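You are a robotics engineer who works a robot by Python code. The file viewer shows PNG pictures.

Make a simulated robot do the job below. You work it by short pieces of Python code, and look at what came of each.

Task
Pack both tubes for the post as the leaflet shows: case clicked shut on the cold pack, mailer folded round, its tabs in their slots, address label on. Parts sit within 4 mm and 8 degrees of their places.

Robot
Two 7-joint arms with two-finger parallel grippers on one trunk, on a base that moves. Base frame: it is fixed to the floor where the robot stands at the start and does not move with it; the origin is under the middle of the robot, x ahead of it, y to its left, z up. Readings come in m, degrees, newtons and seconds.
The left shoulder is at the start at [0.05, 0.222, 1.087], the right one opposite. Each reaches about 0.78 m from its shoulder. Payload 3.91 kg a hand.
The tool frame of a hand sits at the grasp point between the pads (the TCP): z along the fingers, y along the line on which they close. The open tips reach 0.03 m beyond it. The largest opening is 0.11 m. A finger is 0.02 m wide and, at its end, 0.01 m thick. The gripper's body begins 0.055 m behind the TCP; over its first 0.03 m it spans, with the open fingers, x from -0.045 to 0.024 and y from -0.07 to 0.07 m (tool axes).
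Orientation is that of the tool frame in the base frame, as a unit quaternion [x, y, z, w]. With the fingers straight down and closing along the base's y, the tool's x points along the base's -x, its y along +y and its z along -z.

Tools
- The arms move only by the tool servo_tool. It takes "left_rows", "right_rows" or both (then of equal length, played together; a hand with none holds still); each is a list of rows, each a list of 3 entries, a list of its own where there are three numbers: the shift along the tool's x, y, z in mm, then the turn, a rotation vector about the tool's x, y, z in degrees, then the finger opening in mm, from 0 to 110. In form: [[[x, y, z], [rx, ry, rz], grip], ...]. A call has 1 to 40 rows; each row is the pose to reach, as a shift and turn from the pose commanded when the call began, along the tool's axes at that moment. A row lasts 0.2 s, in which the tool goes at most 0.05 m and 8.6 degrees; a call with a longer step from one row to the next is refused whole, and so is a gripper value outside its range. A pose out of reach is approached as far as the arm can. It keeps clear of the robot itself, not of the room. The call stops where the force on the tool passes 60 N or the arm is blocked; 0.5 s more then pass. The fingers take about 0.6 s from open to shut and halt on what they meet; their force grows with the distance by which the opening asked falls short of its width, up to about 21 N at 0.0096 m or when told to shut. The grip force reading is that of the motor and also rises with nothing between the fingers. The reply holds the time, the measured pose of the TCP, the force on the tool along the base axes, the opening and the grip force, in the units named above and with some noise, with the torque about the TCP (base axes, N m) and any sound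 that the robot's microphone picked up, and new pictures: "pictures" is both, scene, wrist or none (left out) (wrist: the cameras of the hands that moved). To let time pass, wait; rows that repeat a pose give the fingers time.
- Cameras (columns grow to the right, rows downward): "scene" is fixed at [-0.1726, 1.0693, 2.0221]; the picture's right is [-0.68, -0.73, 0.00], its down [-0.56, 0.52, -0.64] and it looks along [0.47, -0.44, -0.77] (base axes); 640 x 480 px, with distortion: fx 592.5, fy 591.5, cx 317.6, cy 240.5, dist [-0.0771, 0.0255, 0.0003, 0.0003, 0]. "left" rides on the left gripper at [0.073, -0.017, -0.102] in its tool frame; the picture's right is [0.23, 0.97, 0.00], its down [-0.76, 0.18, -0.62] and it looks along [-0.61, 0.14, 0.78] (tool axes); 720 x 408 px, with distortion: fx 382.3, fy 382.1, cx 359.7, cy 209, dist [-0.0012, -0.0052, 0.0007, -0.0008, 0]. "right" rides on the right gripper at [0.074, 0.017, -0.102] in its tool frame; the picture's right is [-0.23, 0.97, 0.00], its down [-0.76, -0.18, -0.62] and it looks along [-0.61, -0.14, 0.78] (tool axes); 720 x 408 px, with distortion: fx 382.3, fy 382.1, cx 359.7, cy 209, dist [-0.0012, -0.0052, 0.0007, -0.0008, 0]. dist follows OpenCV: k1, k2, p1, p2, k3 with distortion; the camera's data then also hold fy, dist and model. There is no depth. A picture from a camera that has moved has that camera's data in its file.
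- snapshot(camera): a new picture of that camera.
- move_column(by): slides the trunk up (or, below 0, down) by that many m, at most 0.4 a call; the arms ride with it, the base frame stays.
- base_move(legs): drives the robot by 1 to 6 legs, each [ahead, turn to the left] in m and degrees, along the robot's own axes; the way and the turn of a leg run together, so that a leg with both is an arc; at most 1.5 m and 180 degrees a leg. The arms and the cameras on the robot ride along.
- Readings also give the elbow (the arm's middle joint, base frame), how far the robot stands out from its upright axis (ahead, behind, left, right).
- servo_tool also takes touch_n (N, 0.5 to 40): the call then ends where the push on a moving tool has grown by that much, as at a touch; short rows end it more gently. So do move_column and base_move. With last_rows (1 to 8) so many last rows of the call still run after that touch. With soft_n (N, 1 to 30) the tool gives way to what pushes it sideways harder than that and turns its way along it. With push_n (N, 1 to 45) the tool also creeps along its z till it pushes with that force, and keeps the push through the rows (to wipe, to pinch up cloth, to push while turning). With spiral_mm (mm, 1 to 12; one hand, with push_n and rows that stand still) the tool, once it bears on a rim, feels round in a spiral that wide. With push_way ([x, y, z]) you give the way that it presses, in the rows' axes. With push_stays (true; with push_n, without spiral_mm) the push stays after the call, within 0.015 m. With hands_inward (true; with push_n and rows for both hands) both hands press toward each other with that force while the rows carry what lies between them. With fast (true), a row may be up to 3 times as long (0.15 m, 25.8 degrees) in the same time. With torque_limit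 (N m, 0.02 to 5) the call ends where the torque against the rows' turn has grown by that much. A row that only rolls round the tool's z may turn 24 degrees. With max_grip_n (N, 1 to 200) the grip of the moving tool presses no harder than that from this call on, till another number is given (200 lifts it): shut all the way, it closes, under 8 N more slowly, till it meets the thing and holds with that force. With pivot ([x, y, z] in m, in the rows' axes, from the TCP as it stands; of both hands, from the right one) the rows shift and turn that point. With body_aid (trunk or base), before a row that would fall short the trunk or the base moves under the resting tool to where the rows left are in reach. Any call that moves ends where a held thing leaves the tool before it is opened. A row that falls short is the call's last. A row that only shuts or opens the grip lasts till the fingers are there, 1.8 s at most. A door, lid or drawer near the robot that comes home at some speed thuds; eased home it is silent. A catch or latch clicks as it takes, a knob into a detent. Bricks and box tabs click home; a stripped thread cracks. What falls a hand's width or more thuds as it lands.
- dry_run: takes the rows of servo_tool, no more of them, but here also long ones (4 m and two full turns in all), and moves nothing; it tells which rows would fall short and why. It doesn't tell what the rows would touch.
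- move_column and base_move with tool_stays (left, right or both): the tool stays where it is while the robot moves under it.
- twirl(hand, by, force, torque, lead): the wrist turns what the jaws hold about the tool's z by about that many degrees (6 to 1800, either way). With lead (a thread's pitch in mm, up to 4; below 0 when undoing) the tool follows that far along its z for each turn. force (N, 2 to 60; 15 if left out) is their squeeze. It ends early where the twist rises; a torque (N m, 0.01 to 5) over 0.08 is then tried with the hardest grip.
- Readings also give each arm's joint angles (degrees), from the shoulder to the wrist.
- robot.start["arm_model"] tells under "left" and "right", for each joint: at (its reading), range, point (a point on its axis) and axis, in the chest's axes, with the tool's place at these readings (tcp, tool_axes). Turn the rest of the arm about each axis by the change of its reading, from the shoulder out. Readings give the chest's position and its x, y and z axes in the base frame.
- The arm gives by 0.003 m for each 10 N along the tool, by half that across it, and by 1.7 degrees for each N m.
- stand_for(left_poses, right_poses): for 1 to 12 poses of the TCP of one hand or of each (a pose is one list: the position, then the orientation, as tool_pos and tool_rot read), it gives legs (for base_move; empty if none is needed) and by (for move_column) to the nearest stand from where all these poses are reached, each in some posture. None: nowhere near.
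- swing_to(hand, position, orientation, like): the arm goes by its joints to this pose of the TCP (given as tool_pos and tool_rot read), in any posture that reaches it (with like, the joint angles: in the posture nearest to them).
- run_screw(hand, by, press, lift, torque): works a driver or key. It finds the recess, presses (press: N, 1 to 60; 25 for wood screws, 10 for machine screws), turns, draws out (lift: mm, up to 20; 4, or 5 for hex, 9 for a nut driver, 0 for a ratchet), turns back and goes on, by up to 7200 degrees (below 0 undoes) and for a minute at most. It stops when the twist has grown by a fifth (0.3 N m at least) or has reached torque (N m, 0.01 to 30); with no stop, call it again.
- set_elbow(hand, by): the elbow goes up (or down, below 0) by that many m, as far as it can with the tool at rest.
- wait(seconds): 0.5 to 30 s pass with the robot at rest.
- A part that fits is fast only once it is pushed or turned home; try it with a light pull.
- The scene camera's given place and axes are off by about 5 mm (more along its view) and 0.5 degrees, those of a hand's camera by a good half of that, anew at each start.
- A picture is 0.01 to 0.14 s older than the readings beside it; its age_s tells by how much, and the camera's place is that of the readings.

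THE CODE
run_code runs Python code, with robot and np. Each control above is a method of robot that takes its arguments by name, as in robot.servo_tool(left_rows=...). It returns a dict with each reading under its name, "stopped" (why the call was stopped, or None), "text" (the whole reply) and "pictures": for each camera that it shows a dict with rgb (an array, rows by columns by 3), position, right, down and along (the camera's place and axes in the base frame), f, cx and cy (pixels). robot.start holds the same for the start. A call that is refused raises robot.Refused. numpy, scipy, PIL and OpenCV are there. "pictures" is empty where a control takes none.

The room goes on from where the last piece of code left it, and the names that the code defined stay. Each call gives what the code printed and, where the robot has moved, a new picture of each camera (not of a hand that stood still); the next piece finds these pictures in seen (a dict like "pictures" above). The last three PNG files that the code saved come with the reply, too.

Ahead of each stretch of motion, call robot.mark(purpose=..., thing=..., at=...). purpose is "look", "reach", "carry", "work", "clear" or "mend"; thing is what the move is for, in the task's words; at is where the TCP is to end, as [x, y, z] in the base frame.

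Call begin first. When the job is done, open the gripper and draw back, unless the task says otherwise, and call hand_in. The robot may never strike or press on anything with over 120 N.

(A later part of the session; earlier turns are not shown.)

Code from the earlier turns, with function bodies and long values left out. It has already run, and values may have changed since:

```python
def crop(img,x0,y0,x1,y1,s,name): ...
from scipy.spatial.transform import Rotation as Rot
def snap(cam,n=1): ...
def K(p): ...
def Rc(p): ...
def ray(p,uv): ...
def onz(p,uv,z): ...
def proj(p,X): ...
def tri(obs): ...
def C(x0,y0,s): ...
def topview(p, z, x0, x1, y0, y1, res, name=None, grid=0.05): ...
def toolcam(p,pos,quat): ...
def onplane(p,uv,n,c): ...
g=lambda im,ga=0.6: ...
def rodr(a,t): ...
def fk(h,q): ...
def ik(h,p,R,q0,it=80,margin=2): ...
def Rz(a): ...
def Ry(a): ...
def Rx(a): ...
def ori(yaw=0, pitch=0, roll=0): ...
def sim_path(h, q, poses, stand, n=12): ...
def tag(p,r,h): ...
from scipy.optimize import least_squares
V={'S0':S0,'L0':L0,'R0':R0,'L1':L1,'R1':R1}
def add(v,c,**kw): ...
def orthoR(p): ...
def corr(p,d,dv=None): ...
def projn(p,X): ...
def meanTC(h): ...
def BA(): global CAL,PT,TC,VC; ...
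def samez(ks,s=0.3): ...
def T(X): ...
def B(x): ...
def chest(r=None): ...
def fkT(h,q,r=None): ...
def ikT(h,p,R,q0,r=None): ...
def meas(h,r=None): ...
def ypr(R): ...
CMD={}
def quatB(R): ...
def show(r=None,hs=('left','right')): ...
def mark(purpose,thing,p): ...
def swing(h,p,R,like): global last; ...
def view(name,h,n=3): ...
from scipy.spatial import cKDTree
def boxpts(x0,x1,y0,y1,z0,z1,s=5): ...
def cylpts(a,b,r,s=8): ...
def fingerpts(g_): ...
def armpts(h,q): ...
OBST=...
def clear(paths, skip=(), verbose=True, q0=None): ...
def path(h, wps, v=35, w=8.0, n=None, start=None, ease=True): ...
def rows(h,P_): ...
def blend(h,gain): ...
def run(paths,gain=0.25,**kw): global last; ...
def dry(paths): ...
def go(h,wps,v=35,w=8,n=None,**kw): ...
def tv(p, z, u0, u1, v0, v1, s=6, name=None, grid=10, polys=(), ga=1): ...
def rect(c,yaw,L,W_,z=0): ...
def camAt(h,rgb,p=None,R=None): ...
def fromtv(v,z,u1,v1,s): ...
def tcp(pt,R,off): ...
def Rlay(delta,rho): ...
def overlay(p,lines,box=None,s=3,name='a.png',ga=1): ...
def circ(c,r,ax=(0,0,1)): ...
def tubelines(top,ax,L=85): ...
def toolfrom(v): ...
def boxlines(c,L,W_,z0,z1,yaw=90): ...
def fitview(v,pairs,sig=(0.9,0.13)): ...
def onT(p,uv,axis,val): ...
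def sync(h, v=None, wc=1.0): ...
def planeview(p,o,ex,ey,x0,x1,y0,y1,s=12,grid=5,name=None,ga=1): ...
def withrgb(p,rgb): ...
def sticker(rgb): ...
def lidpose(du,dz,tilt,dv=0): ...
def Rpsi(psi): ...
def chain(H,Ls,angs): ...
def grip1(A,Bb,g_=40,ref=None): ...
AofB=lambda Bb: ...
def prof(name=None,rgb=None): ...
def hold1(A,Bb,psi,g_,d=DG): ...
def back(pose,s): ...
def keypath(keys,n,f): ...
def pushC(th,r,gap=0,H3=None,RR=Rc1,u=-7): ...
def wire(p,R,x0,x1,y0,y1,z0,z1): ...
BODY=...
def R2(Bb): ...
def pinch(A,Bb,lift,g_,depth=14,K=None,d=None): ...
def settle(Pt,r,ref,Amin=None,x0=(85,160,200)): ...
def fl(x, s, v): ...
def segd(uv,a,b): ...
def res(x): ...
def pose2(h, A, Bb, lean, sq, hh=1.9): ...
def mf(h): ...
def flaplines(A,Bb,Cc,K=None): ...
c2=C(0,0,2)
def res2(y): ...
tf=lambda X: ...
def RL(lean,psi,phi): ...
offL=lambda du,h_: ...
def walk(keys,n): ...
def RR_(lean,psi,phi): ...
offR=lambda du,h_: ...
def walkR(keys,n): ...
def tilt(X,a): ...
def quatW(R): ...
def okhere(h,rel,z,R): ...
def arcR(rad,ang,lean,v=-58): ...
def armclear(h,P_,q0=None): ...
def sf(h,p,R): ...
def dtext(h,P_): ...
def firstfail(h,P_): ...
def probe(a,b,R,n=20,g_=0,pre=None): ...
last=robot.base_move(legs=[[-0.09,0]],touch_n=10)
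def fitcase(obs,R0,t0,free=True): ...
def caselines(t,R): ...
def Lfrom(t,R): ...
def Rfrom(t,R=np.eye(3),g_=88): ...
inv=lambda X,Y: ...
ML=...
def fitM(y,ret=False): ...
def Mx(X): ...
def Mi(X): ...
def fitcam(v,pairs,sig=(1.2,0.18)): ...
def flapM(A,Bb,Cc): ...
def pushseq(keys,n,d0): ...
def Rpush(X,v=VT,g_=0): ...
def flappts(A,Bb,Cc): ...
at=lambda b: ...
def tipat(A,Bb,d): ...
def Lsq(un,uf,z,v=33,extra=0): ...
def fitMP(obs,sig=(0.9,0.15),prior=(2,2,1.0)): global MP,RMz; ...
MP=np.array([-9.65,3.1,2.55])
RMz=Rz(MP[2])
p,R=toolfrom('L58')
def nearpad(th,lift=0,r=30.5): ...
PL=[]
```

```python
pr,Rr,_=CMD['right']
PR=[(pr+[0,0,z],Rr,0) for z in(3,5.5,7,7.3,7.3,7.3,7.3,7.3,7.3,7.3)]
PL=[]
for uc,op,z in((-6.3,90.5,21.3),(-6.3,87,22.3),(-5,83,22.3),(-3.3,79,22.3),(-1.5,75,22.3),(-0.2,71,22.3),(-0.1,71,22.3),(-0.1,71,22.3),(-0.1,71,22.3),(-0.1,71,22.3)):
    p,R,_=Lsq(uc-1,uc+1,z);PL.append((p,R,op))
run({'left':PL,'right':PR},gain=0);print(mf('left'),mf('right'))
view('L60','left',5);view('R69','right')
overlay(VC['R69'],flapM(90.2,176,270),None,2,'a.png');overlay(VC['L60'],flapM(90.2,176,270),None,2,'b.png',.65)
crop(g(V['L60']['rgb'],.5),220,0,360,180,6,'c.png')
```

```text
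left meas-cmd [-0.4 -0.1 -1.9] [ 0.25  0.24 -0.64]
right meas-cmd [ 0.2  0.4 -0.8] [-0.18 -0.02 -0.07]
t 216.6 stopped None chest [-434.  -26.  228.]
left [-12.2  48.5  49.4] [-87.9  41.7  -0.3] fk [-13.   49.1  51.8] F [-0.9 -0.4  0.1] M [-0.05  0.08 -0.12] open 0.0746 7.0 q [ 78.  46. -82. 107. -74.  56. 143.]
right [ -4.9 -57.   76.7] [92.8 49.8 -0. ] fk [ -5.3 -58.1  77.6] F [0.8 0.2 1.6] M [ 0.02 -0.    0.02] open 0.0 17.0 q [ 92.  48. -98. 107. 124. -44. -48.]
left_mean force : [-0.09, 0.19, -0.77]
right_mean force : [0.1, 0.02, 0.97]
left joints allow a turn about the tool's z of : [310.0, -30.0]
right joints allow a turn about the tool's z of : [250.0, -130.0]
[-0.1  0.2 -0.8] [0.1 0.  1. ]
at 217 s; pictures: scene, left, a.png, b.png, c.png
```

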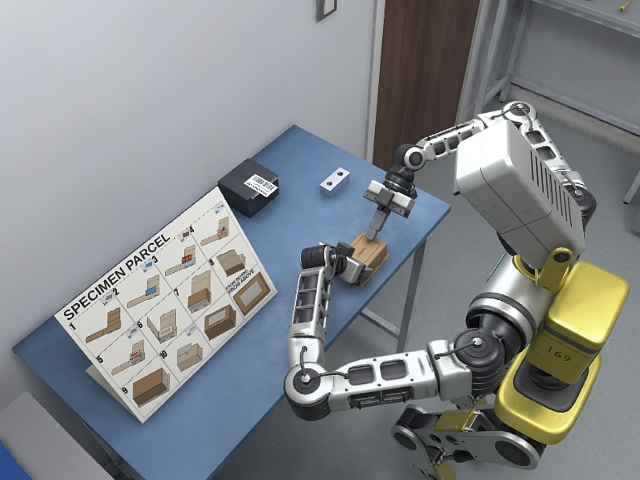

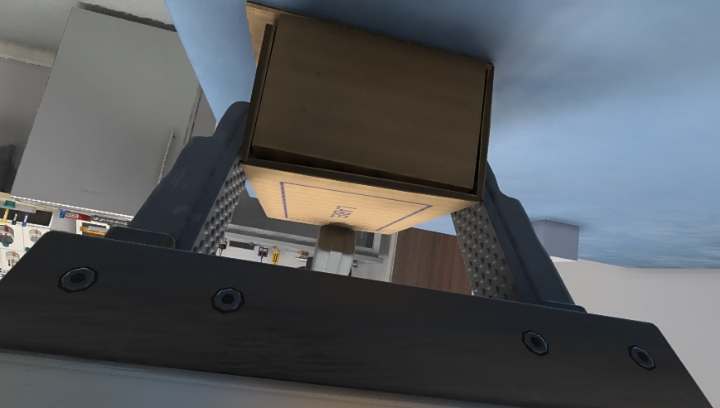

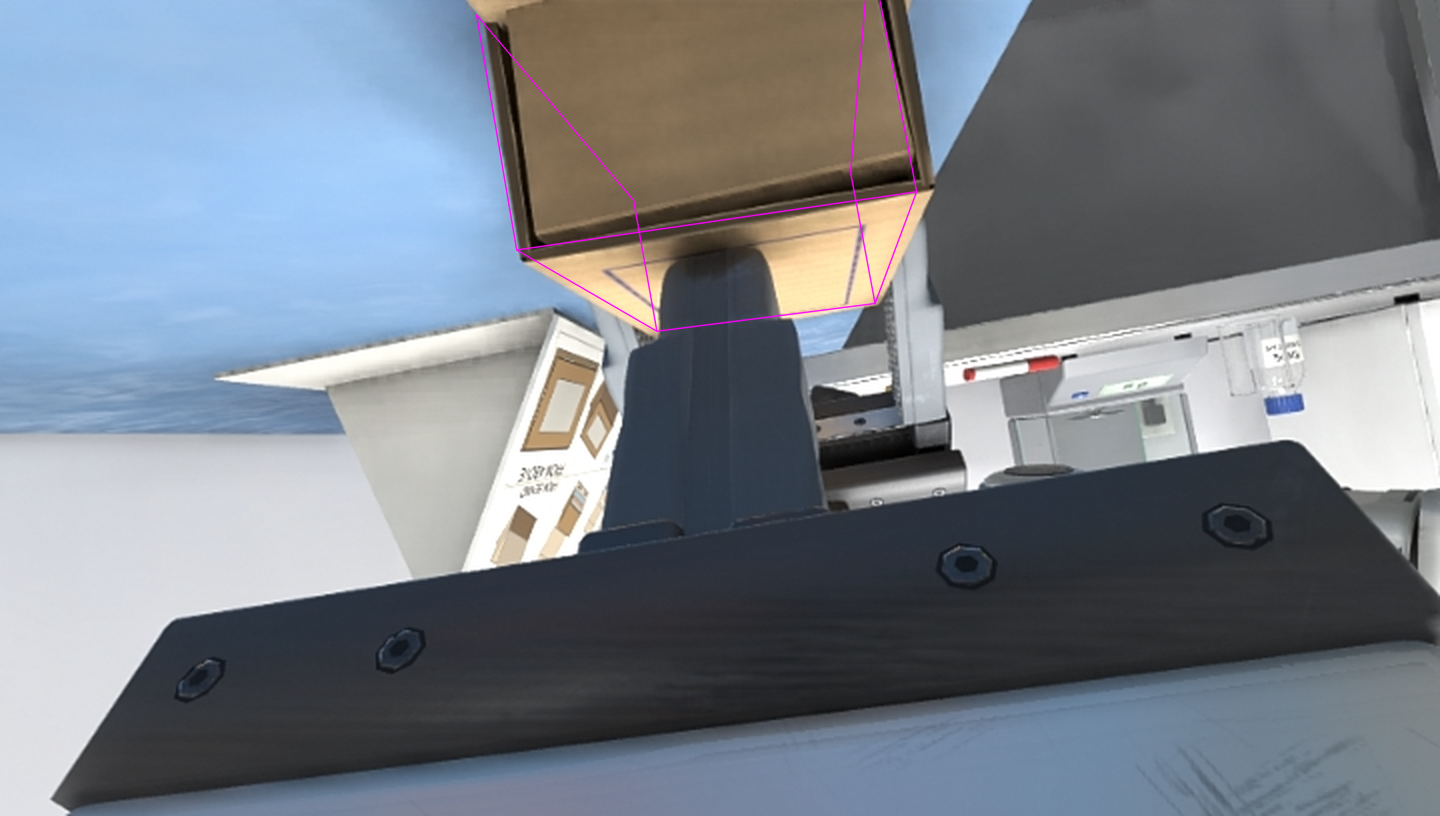

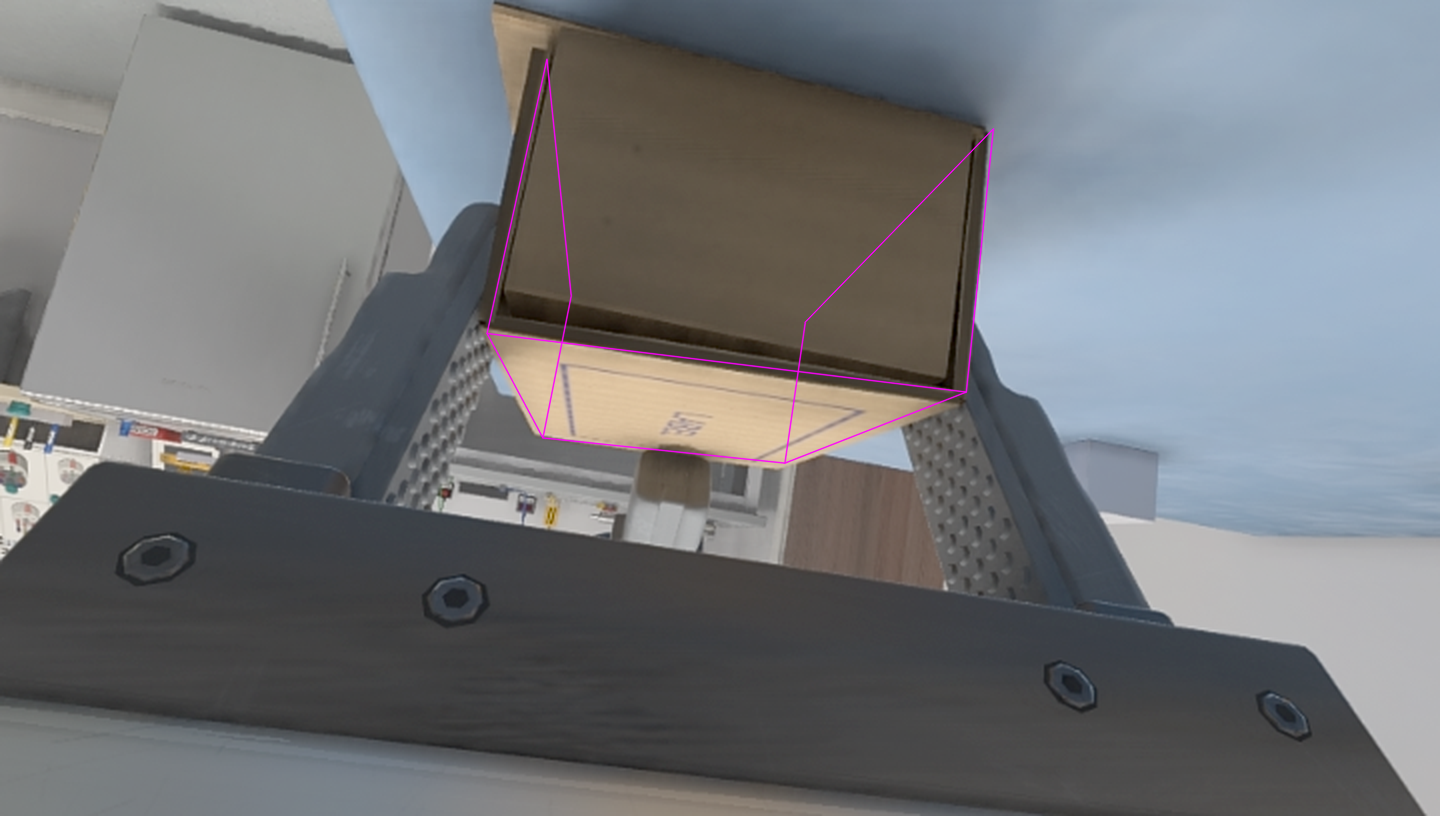

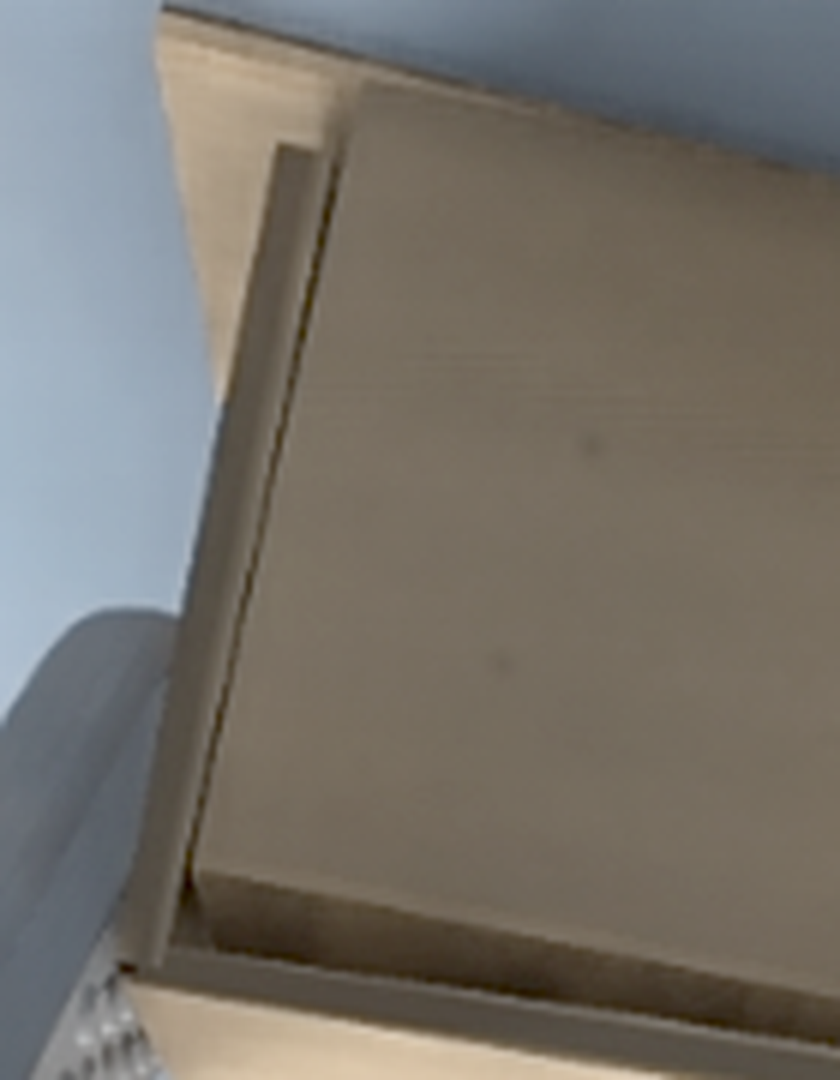

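```python
pr,Rr,_=CMD['right'];pl,Rl,gl=CMD['left']
PR=[(pr+[0,0,z],Rr,0) for z in(-1.5,-3.5,-5.5,-7.5,-9.5,-9.5,-9.5)]
PL=[(pl+[0,0,z],Rl,gl) for z in(-1.5,-3,-4.5,-6,-7,-7,-7)]
run({'left':PL,'right':PR},gain=0);print(mf('left'),mf('right'))
view('L61','left',5);view('R70','right')
crop(g(V['L61']['rgb'],.5),220,0,520,240,4.5,'c.png');crop(g(V['R70']['rgb'],.7),210,0,490,170,5,'a.png')
```

```text
left meas-cmd [-1.3  0.4  3. ] [ 0.16  0.01 -0.56]
right meas-cmd [ 0.5 -2.2  8. ] [ 0.59 -0.49 -0.09]
t 218.1 stopped None chest [-434.  -26.  226.]
left [-13.1  49.1  47.3] [-88.   41.8  -0. ] fk [-12.4  49.2  46. ] F [-1.8 -0.6  6.3] M [ 0.02  0.05 -0.04] open 0.0746 6.5 q [ 78.  46. -82. 107. -74.  56. 143.]
right [ -4.7 -59.5  76. ] [93.4 50.6 -0.8] fk [ -4.  -59.1  73.2] F [ 0.2 -0.3 13.1] M [0.19 0.01 0.01] open 0.0 16.3 q [ 92.  48. -99. 107. 125. -43. -50.]
left_mean force : [-2.39, -0.84, 8.03]
right_mean force : [0.03, -0.31, 12.99]
left joints allow a turn about the tool's z of : [310.0, -30.0]
right joints allow a turn about the tool's z of : [250.0, -130.0]
heard : click, click
[-2.5 -0.5  8. ] [-0.  -0.3 13. ]
at 218 s; pictures: scene, c.png, a.png
```

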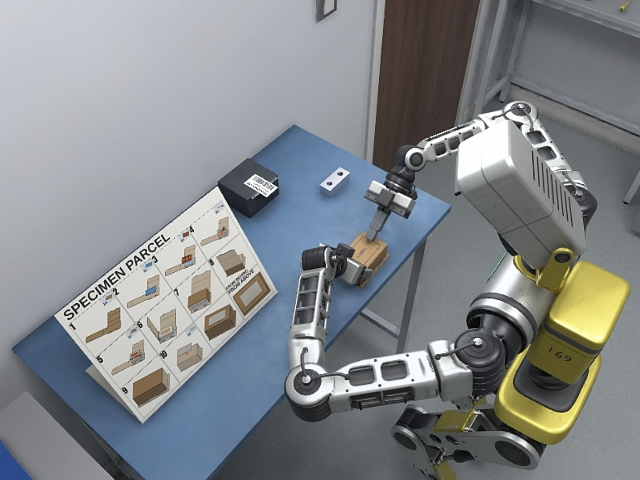

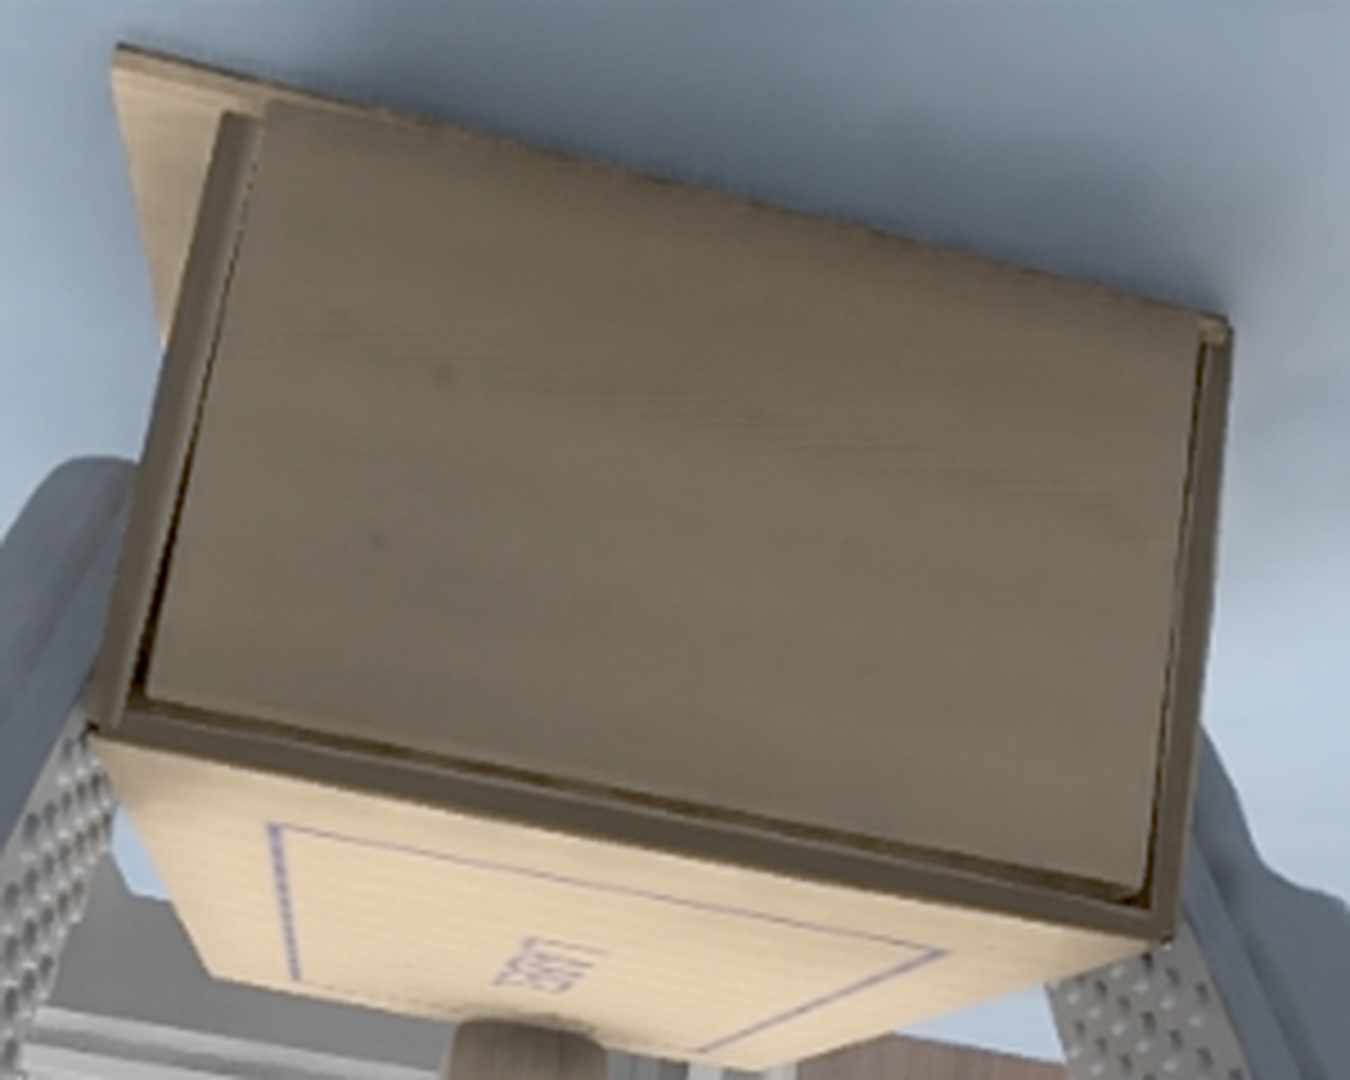

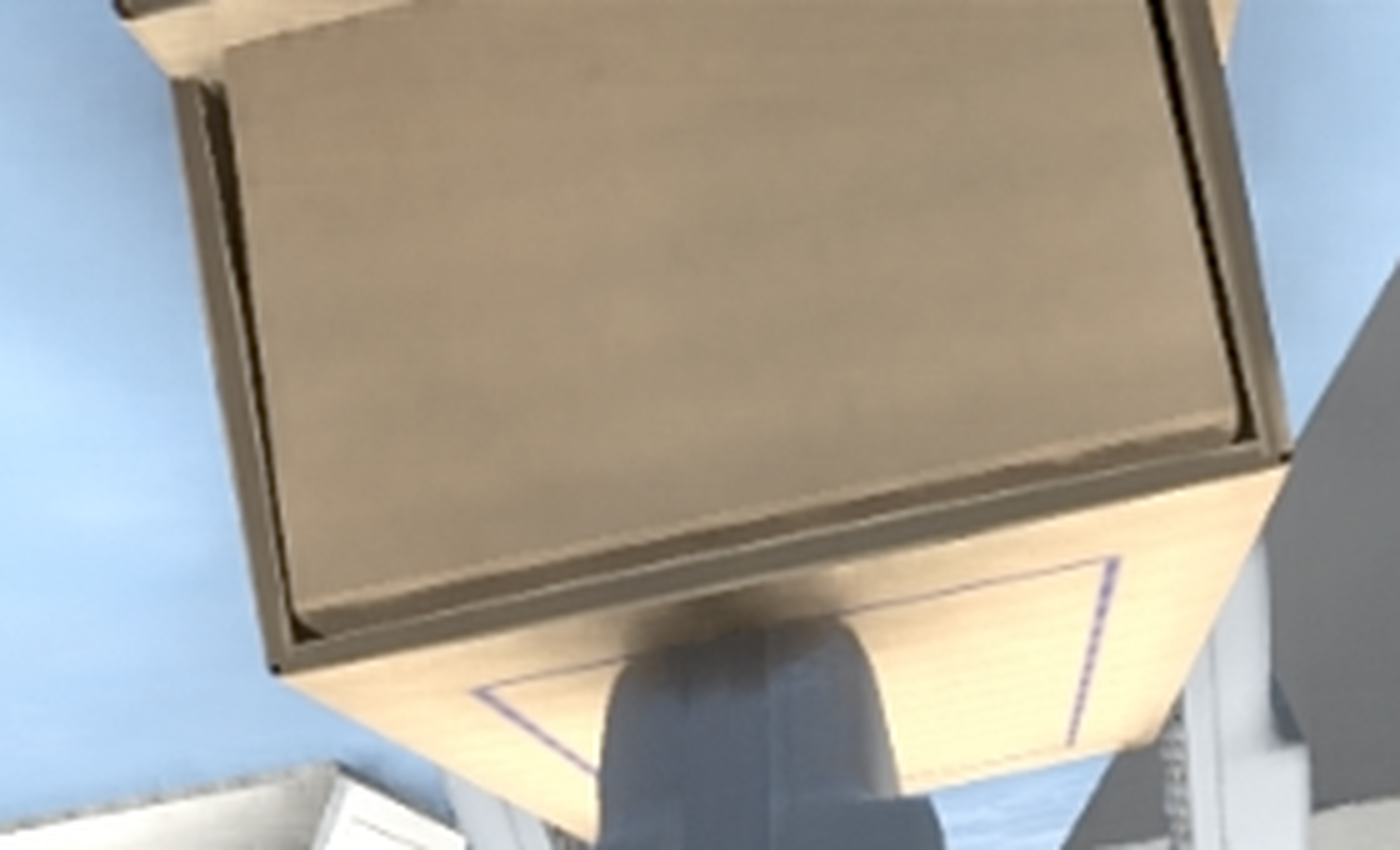

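```python
pr,Rr,_=CMD['right'];pl,Rl,gl=CMD['left']
mark('clear','mailer',pl+[0,0,4])
PL=[(pl+[0,0,2],Rl,71),(pl+[0,0,3.5],Rl,76),(pl+[0,0,4],Rl,82)]+[(pl+[0,0,4],Rl,84)]*5
PR=[(pr+[0,0,z],Rr,0) for z in(0,0,0,0,3,7,11,13)]
run({'left':PL,'right':PR},gain=0)
view('L62','left',5);view('R71','right')
crop(g(V['L62']['rgb'],.5),220,0,520,240,4.5,'c.png');crop(g(V['R71']['rgb'],.7),210,0,490,170,5,'a.png')
S=withrgb(VC['S0'],snap('scene',6)['rgb']);crop(S['rgb'],200,140,420,310,6,'b.png')
```

```text
left meas-cmd [-0.4  2.6  0.9] [ 0.25  0.14 -0.43]
right meas-cmd [-0.3 -0.9  1.7] [-0.18 -0.02 -0.07]
t 220.4 stopped None chest [-434.  -26.  227.]
left [-12.2  51.3  49.2] [-87.8  41.7  -0.2] fk [-12.6  51.4  48.9] F [-0.1  0.6  0.2] M [-0.   -0.01  0.  ] open 0.0844 0.0 q [ 78.  47. -82. 108. -74.  56. 143.]
right [ -5.4 -58.2  82.7] [92.8 49.8 -0. ] fk [ -5.7 -57.5  81.7] F [-0.4 -0.8 -0.4] M [ 0.02 -0.09  0.01] open 0.0 16.4 q [ 93.  48. -98. 107. 125. -44. -48.]
left joints allow a turn about the tool's z of : [310.0, -30.0]
right joints allow a turn about the tool's z of : [250.0, -130.0]
at 220 s; pictures: scene, right, left, c.png, a.png, b.png
```

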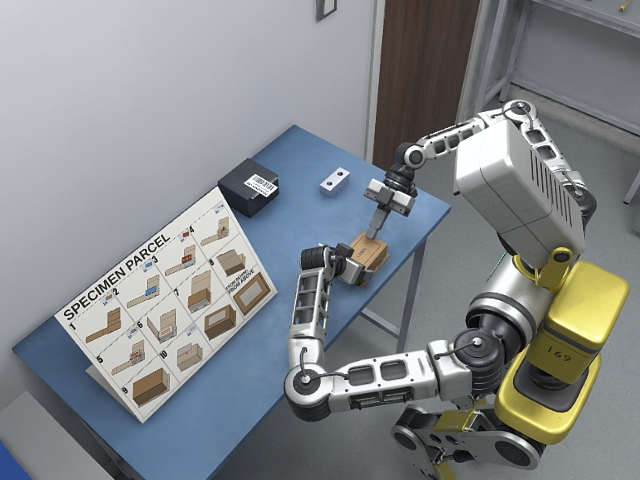

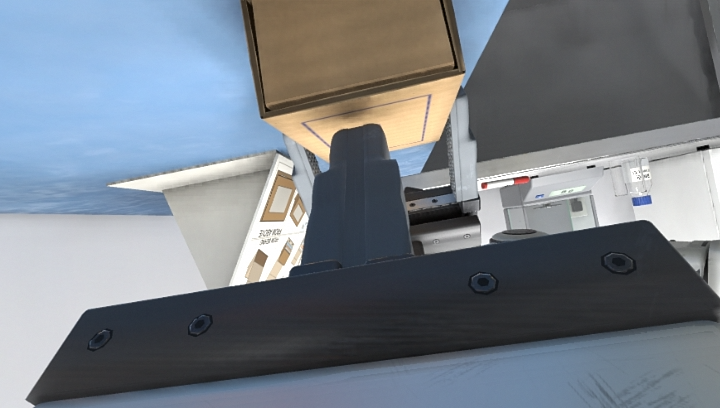

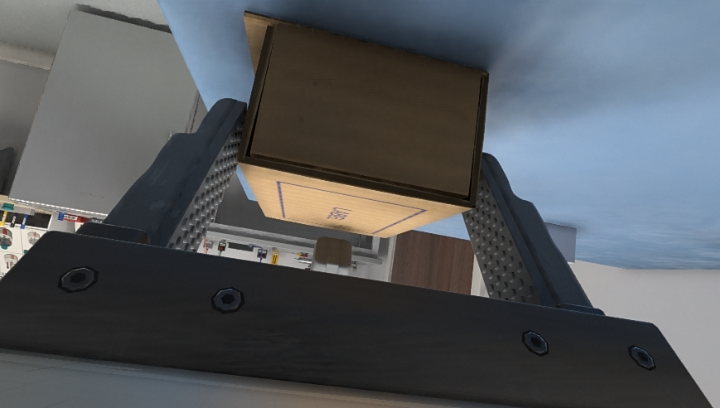

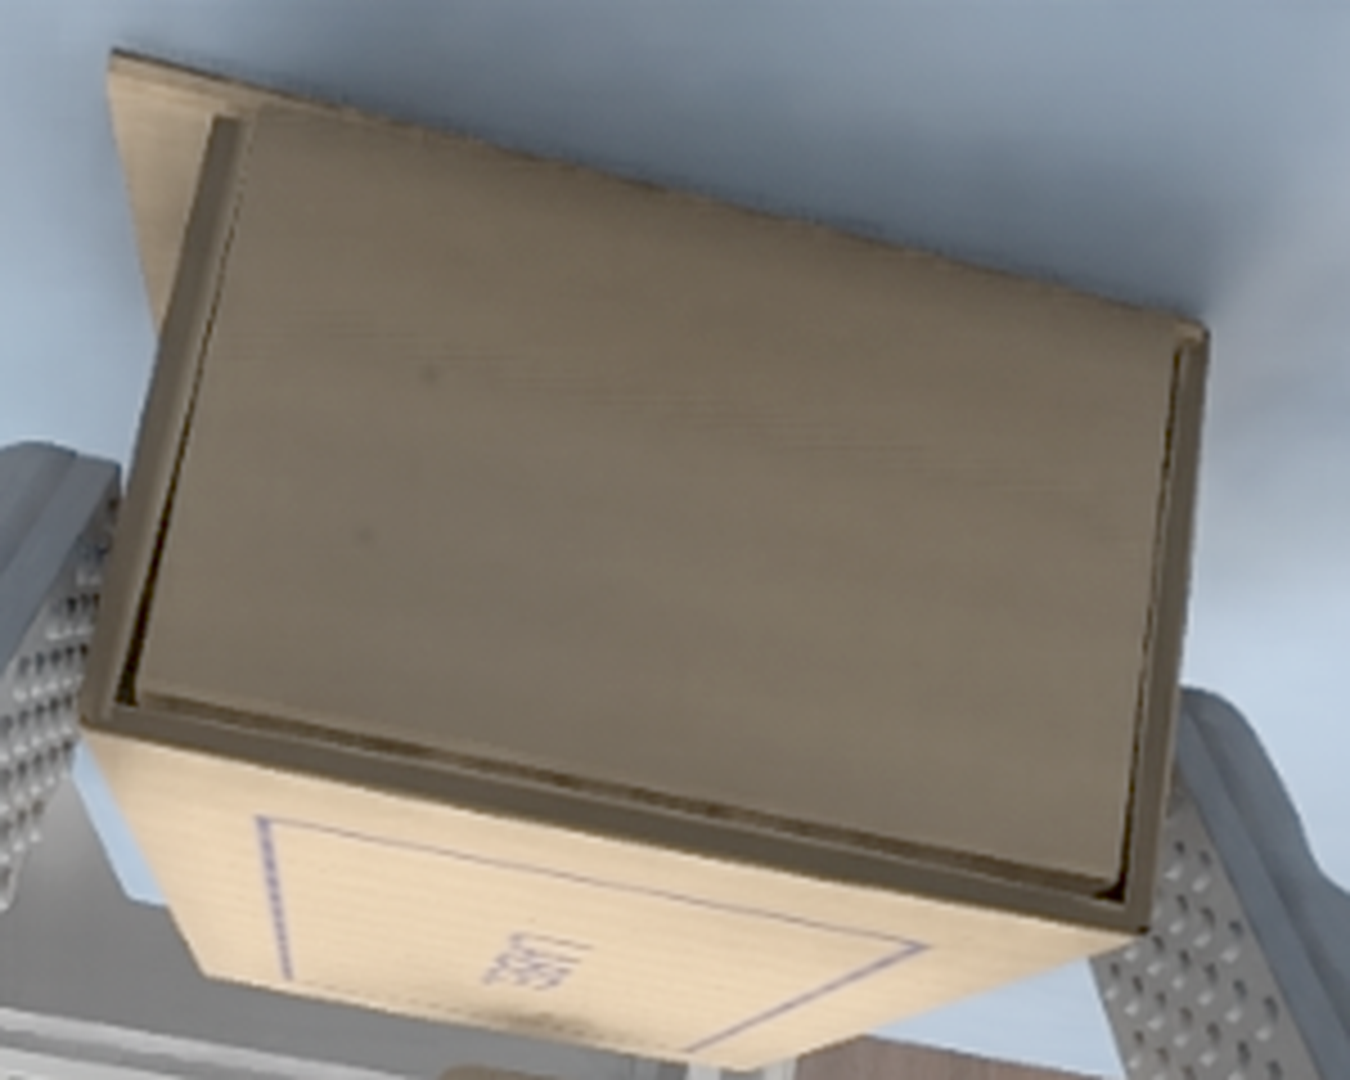

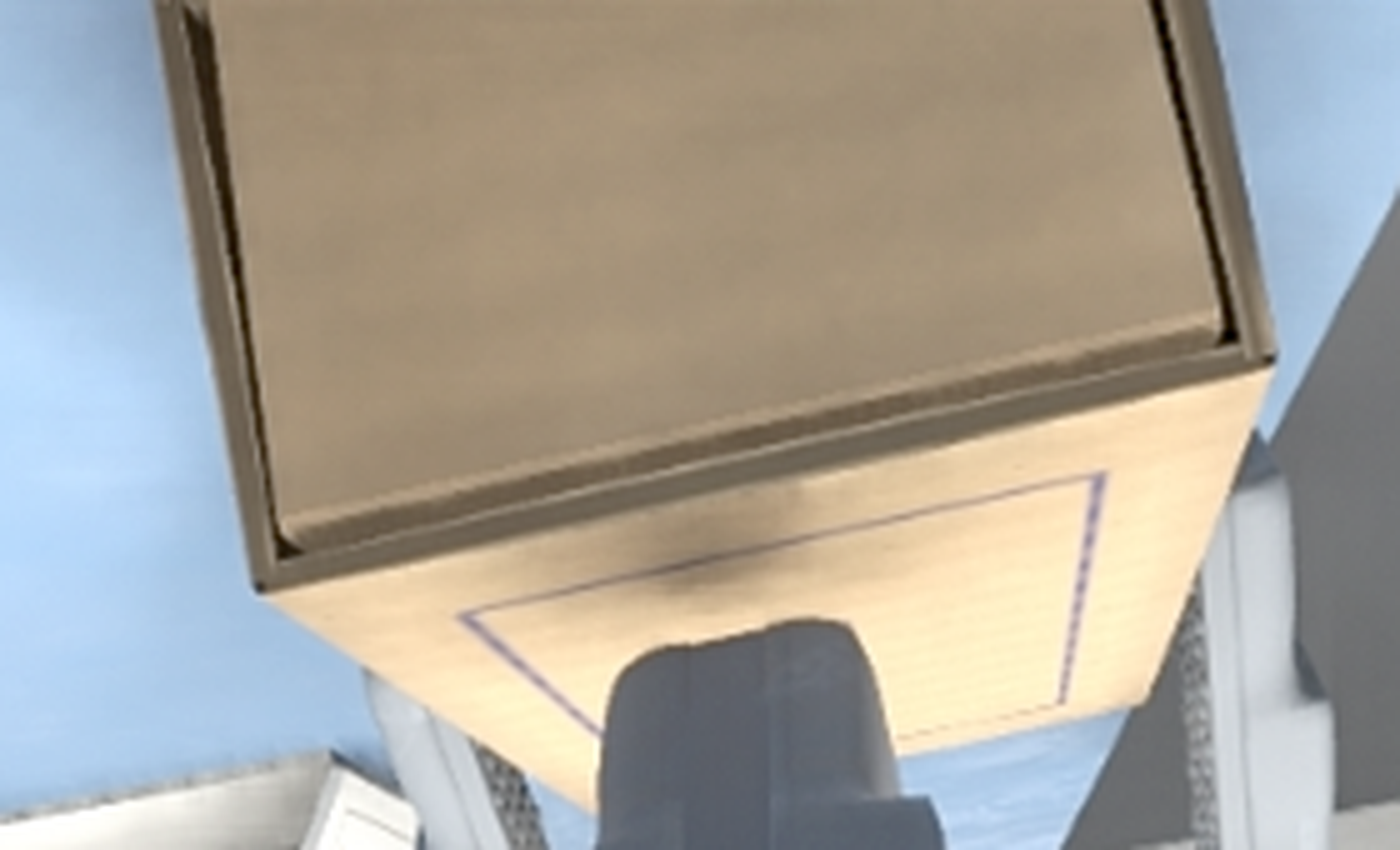

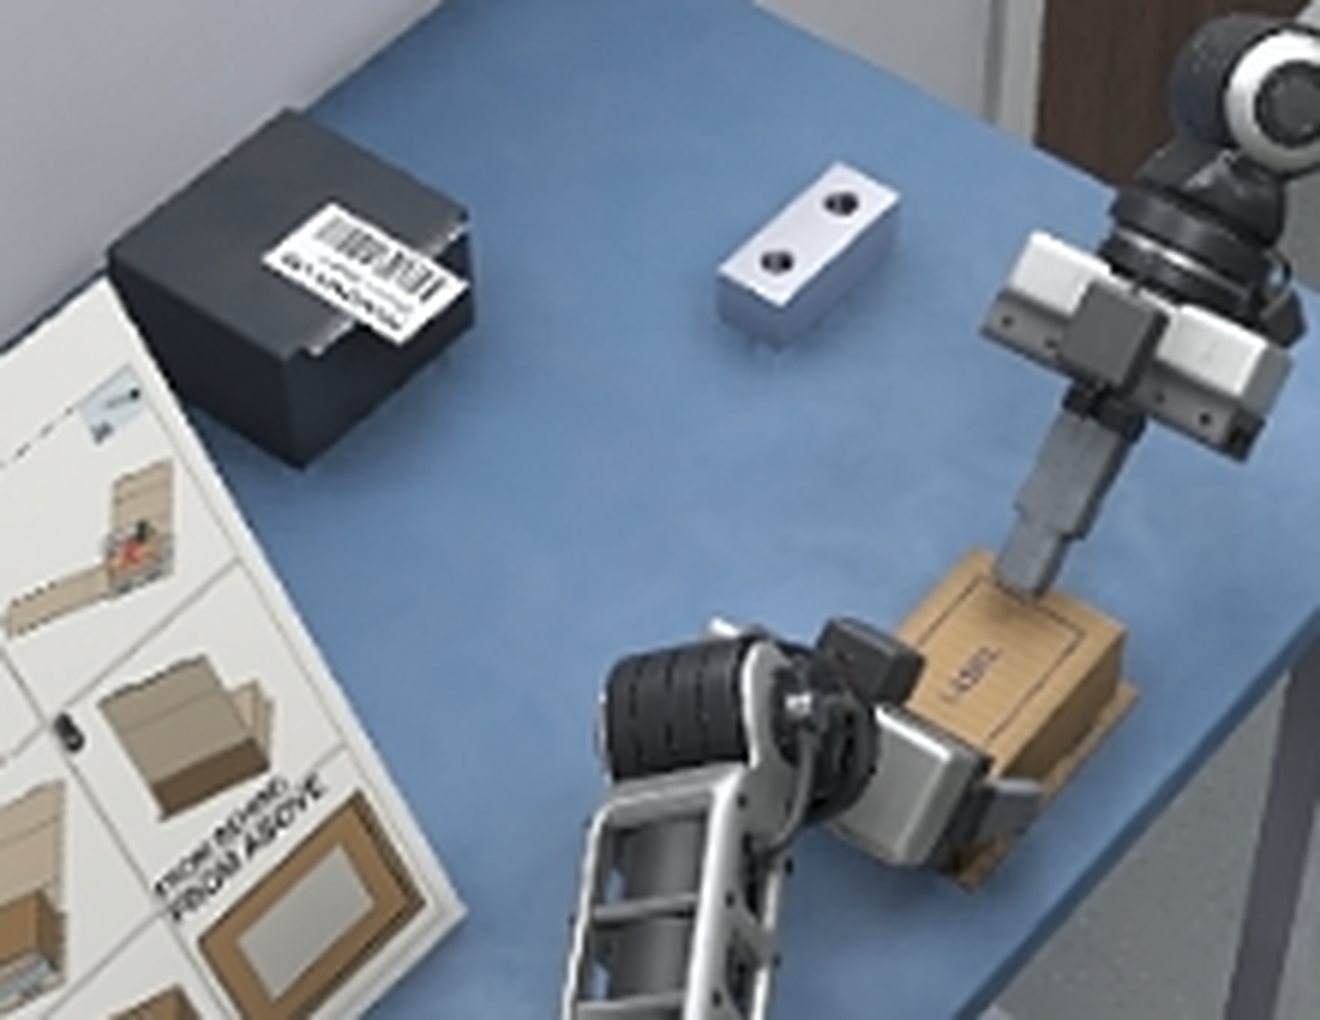

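```python
sync('left','L62');sync('right','R71')
OBST['stack']=Mx(boxpts(-38,38,-60,60,3,48.5,3));OBST.pop('flap',None)
def Rpin(az,al):return Rz(az)@Ry(-(90-al))@ori(270)
AZ=-20;Rpk=Rpin(AZ,2);tipL=np.array([283.5,3,75.7]);ppk=tcp(tipL,Rpk,[0,0,30])
pl,Rl,_=CMD['left']
PL=path('left',[(pl+[0,22,42],Rl,84),((90,45,125),Rot.from_rotvec(.45*Rot.from_matrix(Rpk@Rl.T).as_rotvec()).as_matrix()@Rl,50),(ppk+[-48,8,14],Rpin(-26,14),24),(ppk+[-20,4,0],Rpin(AZ-1,4),24)],v=30,w=7.5)
pr,Rr,_=CMD['right'];RV=RMz@ori(90,8)
PR=path('right',[(pr+[0,-12,16],RMz@ori(90,42),0),(Mx((0,-105,105)),RV,0)],n=7);PR+=[PR[-1]]*(len(PL)-7)
print(len(PL));q=clear({'left':PL+[(ppk,Rpk,24)],'right':PR+PR[-1:]},skip=('table',));dry({'left':PL+[(ppk,Rpk,24)],'right':PR+PR[-1:]})
q=np.array(last['left_joint angles']);tr=cKDTree(OBST['stack'])
for p,R,g_ in PL[1::2]+[(ppk,Rpk,24)]:
    q,e=ikT('left',p,R,q);pts=fkT('left',q)[2];print(p.round(),q.round(),'elbow',pts[3].round(),'wrist',pts[5].round(),round(tr.query(armpts('left',q))[0].min()))
```

```text
sync left [-12.1  50.6  48.7] [-87.75  41.75  -0.04]
sync right [ -5.  -57.7  81.8] [92.88 49.87 -0.02]
16
{'l -ikerr': (-1.6, 13), 'l fing/table': (34.7, 0), 'l fing/disp': (13.8, 16), 'l fing/label': (5.7, 16), 'l fing/stack': (3.8, 0), 'l body/table': (25.2, 16), 'l body/leaflet': (28.6, 13), 'l body/stack': (48.0, 14), 'l arm/table': (2.4, 15), 'l arm/stack': (0.6, 15), 'r -ikerr': (-0.1, 16), 'r fing/stack': (15.0, 0)} {'left': [38.0, -15.0, -6.0, 69.0, -160.0, 23.0, 63.0], 'right': [116.0, 33.0, -110.0, 103.0, 113.0, -73.0, -26.0]}
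every row is in reach
[-12.  72.  87.] [ 82.  50. -79. 108. -69.  61. 142.] elbow [-197.  422.  201.] wrist [-17. 198. 229.] 188
[ 18.  64. 114.] [ 86.  48. -80. 109. -80.  57. 146.] elbow [-189.  415.  217.] wrist [-22. 183. 256.] 202
[ 54.  54. 122.] [ 88.  45. -82. 109. -96.  52. 150.] elbow [-179.  405.  223.] wrist [-25. 164. 256.] 183
[ 94.  44. 125.] [  88.   41.  -85.  108. -115.   47.  156.] elbow [-165.  390.  222.] wrist [-20. 142. 242.] 155
[134.  35. 118.] [  85.   37.  -87.  103. -134.   42.  157.] elbow [-152.  373.  208.] wrist [ -4. 125. 213.] 118
[175.  27. 104.] [  80.   32.  -87.   95. -154.   36.  158.] elbow [-142.  352.  183.] wrist [ 20. 113. 172.] 76
[221.  19.  84.] [  35.  -12.   -9.   82. -162.   40.   68.] elbow [-210.  139.   -0.] wrist [ 51.  97. 116.] 17
[235.  17.  77.] [  34.  -14.   -8.   76. -162.   29.   66.] elbow [-212.  131.    0.] wrist [58. 85. 90.] 1
[255.  13.  77.] [  38.  -14.   -8.   69. -161.   22.   66.] elbow [-198.  131.   12.] wrist [77. 78. 83.] 1
at 220 s; pictures: scene
```

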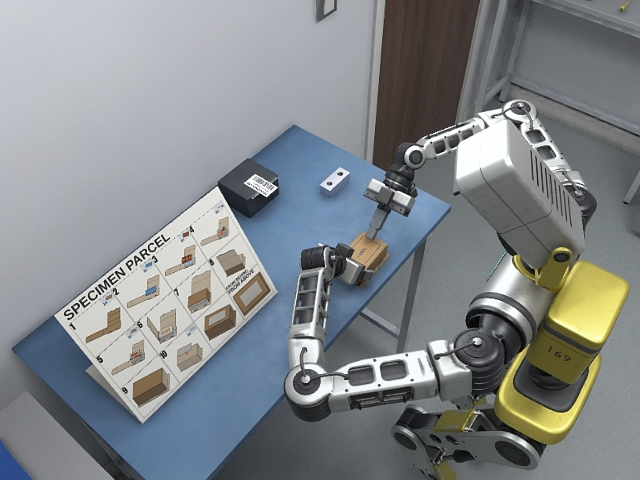

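```python
def jpath(h,qa,qb,n=14):return [qa+(qb-qa)*s for s in np.linspace(0,1,n)]
def jclear(h,qs,g_,extra=None,skip=('table',)):
    trees={k:cKDTree(v) for k,v in OBST.items() if k not in skip};best={}
    for i,q in enumerate(qs):
        p,R,pts=fkT(h,q);parts={'fing':fingerpts(g_)@R.T+p,'body':BODY[h]@R.T+p,'arm':armpts(h,q)}
        if extra is not None:parts['held']=extra@R.T+p
        for pn,pp in parts.items():
            m=pp[:,0]>-90;ds={k:t.query(pp)[0].min() for k,t in trees.items()};ds['top']=pp[m,2].min() if m.any() else 99
            for k,d in ds.items():
                if d<best.get(pn+'/'+k,(50,))[0]:best[pn+'/'+k]=(round(float(d),1),i)
    print(best)
ppre=ppk+[-22,4,0]
for cam_,R_ in(('+v',Rpk),('-v',Rz(AZ)@Ry(-88)@ori(90))):
  for q0 in([85,30,-85,80,-15,-25,0],[95,25,-100,80,-15,-30,0],[85,30,-85,80,-15,-25,160]):
    q,e=ikT('left',ppre,R_,np.array(q0,float));print(cam_,q.round(),round(e,1),'elbow',fkT('left',q)[2][3].round())
p1=pl+[0,24,46];qa,e=ikT('left',p1,Rl,last['left_joint angles'])
qb,e=ikT('left',ppre,Rpk,np.array([85,30,-85,80,-15,-25,0.]))
qs=jpath('left',qa,qb);jclear('left',qs,24);print(np.array([fkT('left',q)[0] for q in qs]).round())
qc,e=ikT('left',ppk,Rpk,qb);jclear('left',[qc],24);print(qc.round())
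```

```text
+v [ 67.  21. -83.  76. -26. -33.   8.] 0.1 elbow [-133.  298.  120.]
+v [ 74.  21. -92.  76. -26. -35.  17.] 0.2 elbow [-125.  299.  146.]
+v [ 103.    5. -145.   76.  -18.  -49.   65.] 0.1 elbow [-101.  225.  280.]
-v [ 103.    5. -145.   76.  -18.  -49. -115.] 0.0 elbow [-101.  225.  280.]
-v [ 103.    5. -145.   76.  -18.  -49. -115.] 0.0 elbow [-101.  225.  280.]
-v [ 57.  18. -67.  76. -23. -29. 170.] 0.0 elbow [-150.  286.   79.]
{'fing/stack': (17.2, 0), 'body/stack': (44.7, 13), 'arm/stack': (1.5, 13), 'fing/label': (7.5, 13), 'body/leaflet': (38.3, 13), 'body/top': (22.7, 13), 'fing/disp': (35.6, 13), 'arm/top': (33.8, 13), 'fing/top': (47.2, 13)}
[[-12.  75.  95.]
 [  3.  50. 103.]
 [ 19.  29. 111.]
 [ 38.  11. 120.]
 [ 58.  -4. 128.]
 [ 79. -14. 134.]
 [102. -21. 138.]
 [125. -24. 140.]
 [147. -24. 138.]
 [169. -21. 133.]
 [189. -15. 124.]
 [207.  -6. 111.]
 [222.   5.  96.]
 [233.  17.  77.]]
{'fing/disp': (13.8, 0), 'fing/label': (5.7, 0), 'fing/top': (47.2, 0), 'body/leaflet': (47.2, 0), 'body/top': (22.7, 0), 'arm/stack': (19.6, 0), 'arm/top': (33.1, 0)}
[ 68.  17. -82.  69. -27. -29.   9.]
at 220 s; pictures: none, as the robot has not moved
```

```python
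AZ=-24;Rpk=Rpin(AZ,3);tipL=np.array([284,1.5,75.7]);ppk=tcp(tipL,Rpk,[0,0,30])
Rpre=Rpin(AZ-3,13);ppre=tcp(tipL+[-22,6,0],Rpre,[0,0,30])
qb,e=ikT('left',ppre,Rpre,np.array([88,20,-100,80,-25,-30,20.]));print(qb.round(),e,fkT('left',qb)[2][3].round())
qs=jpath('left',qa,qb);jclear('left',qs,24)
qs2=[qb]
for p,R,_ in path('left',[(ppk,Rpk,24)],n=6,start=[ppre,Rpre,24]):qs2.append(ikT('left',p,R,qs2[-1])[0])
jclear('left',qs2,24);print(qs2[-1].round(),fkT('left',qs2[-1])[2][3].round())
qlow=ikT('left',ppk,Rpk,np.array([55,15,-60,70,-25,-25,0.]))[0];jclear('left',[qlow],24);print(fkT('left',qlow)[2][3].round())
prp=Mx((0,-125,105));qr=ikT('right',prp,RV,last['right_joint angles'])[0]
OBST['rhand']=np.vstack([fingerpts(0)@RV.T+prp,BODY['right']@RV.T+prp,armpts('right',qr)]);jclear('left',qs,24);OBST.pop('rhand');
```

```text
[  89.   22. -109.   77.   -7.  -24.   18.] 0.054169514519727645 [-115.  305.  218.]
{'fing/stack': (17.2, 0), 'body/stack': (40.4, 6), 'body/leaflet': (27.2, 13), 'fing/label': (7.2, 13), 'body/top': (40.3, 13), 'fing/disp': (31.9, 13), 'arm/stack': (44.2, 13)}
{'fing/disp': (12.7, 6), 'fing/label': (4.9, 3), 'body/leaflet': (27.2, 0), 'body/top': (24.3, 6), 'arm/stack': (33.2, 6), 'arm/top': (31.2, 6), 'fing/top': (48.5, 6)}
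[ 77.  19. -96.  68. -30. -27.  26.] [-117.  286.  160.]
{'fing/disp': (12.6, 0), 'fing/label': (5.3, 0), 'fing/top': (48.4, 0), 'body/leaflet': (46.4, 0), 'body/top': (24.1, 0), 'arm/stack': (21.4, 0), 'arm/top': (37.3, 0)}
[-137.  277.   97.]
{'fing/stack': (17.2, 0), 'body/stack': (40.4, 6), 'body/leaflet': (27.2, 13), 'fing/label': (7.2, 13), 'body/top': (40.3, 13), 'fing/disp': (31.9, 13), 'arm/stack': (44.2, 13)}
at 220 s; pictures: none, as the robot has not moved
```

```python
PL=path('left',[(p1,Rl,84)],n=5,ease=False)+[(p1+[3,-2,5],Rl,24)]
PR=path('right',[(pr+[0,-14,16],RMz@ori(90,42),0),(Mx((0,-115,105)),RMz@ori(90,14),0)],n=6)
mark('reach','address label',ppk)
run({'left':PL,'right':PR},gain=0)
swing('left',ppre,Rpre,qb);print(T(last['left_elbow']))
view('L63','left',4);view('R72','right')
lab=[(272.1,25.2,75.7),(272.3,-19.6,75.7),(352,-19.4,75.7),(352,25.4,75.7),(272.1,25.2,75.7)]
overlay(VC['L63'],[lab],None,2,'a.png',.7)
```

```text
left meas-cmd [-1.4 -0.6 -1. ] [ 0.07 -0.03 -0.23]
right meas-cmd [-1.   1.3  0.9] [ 0.28 -0.08 -0.26]
t 222.1 stopped None chest [-434.  -25.  228.]
left [-10.5  71.9  98.7] [-88.   41.7   0. ] fk [-10.6  72.1  99.1] F [-0.4 -0.6  0. ] M [-0.01  0.02 -0.06] open 0.0239 0.0 q [ 83.  49. -78. 108. -69.  63. 143.]
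right [  -5.5 -110.5  105.9] [92.3 14.3 -0.1] fk [  -5.4 -109.9  105. ] F [ 0.2  0.1 -0.4] M [-0.01 -0.03  0.02] open 0.0 15.8 q [ 113.   39. -108.  106.  113.  -70.  -29.]
left joints allow a turn about the tool's z of : [320.0, -30.0]
right joints allow a turn about the tool's z of : [220.0, -140.0]
t 225.1 stopped None chest [-434.  -25.  228.]
left [235.3  20.7  82.2] [-116.8   -0.3   76.8] fk [235.5  22.5  81.6] F [ 0.3 -0.7 -0.8] M [ 0.    0.   -0.03] open 0.0239 0.1 q [  90.   22. -111.   77.   -8.  -25.   20.]
[-115.967  303.38   226.7  ]
at 225 s; pictures: scene, right, left, a.png
```

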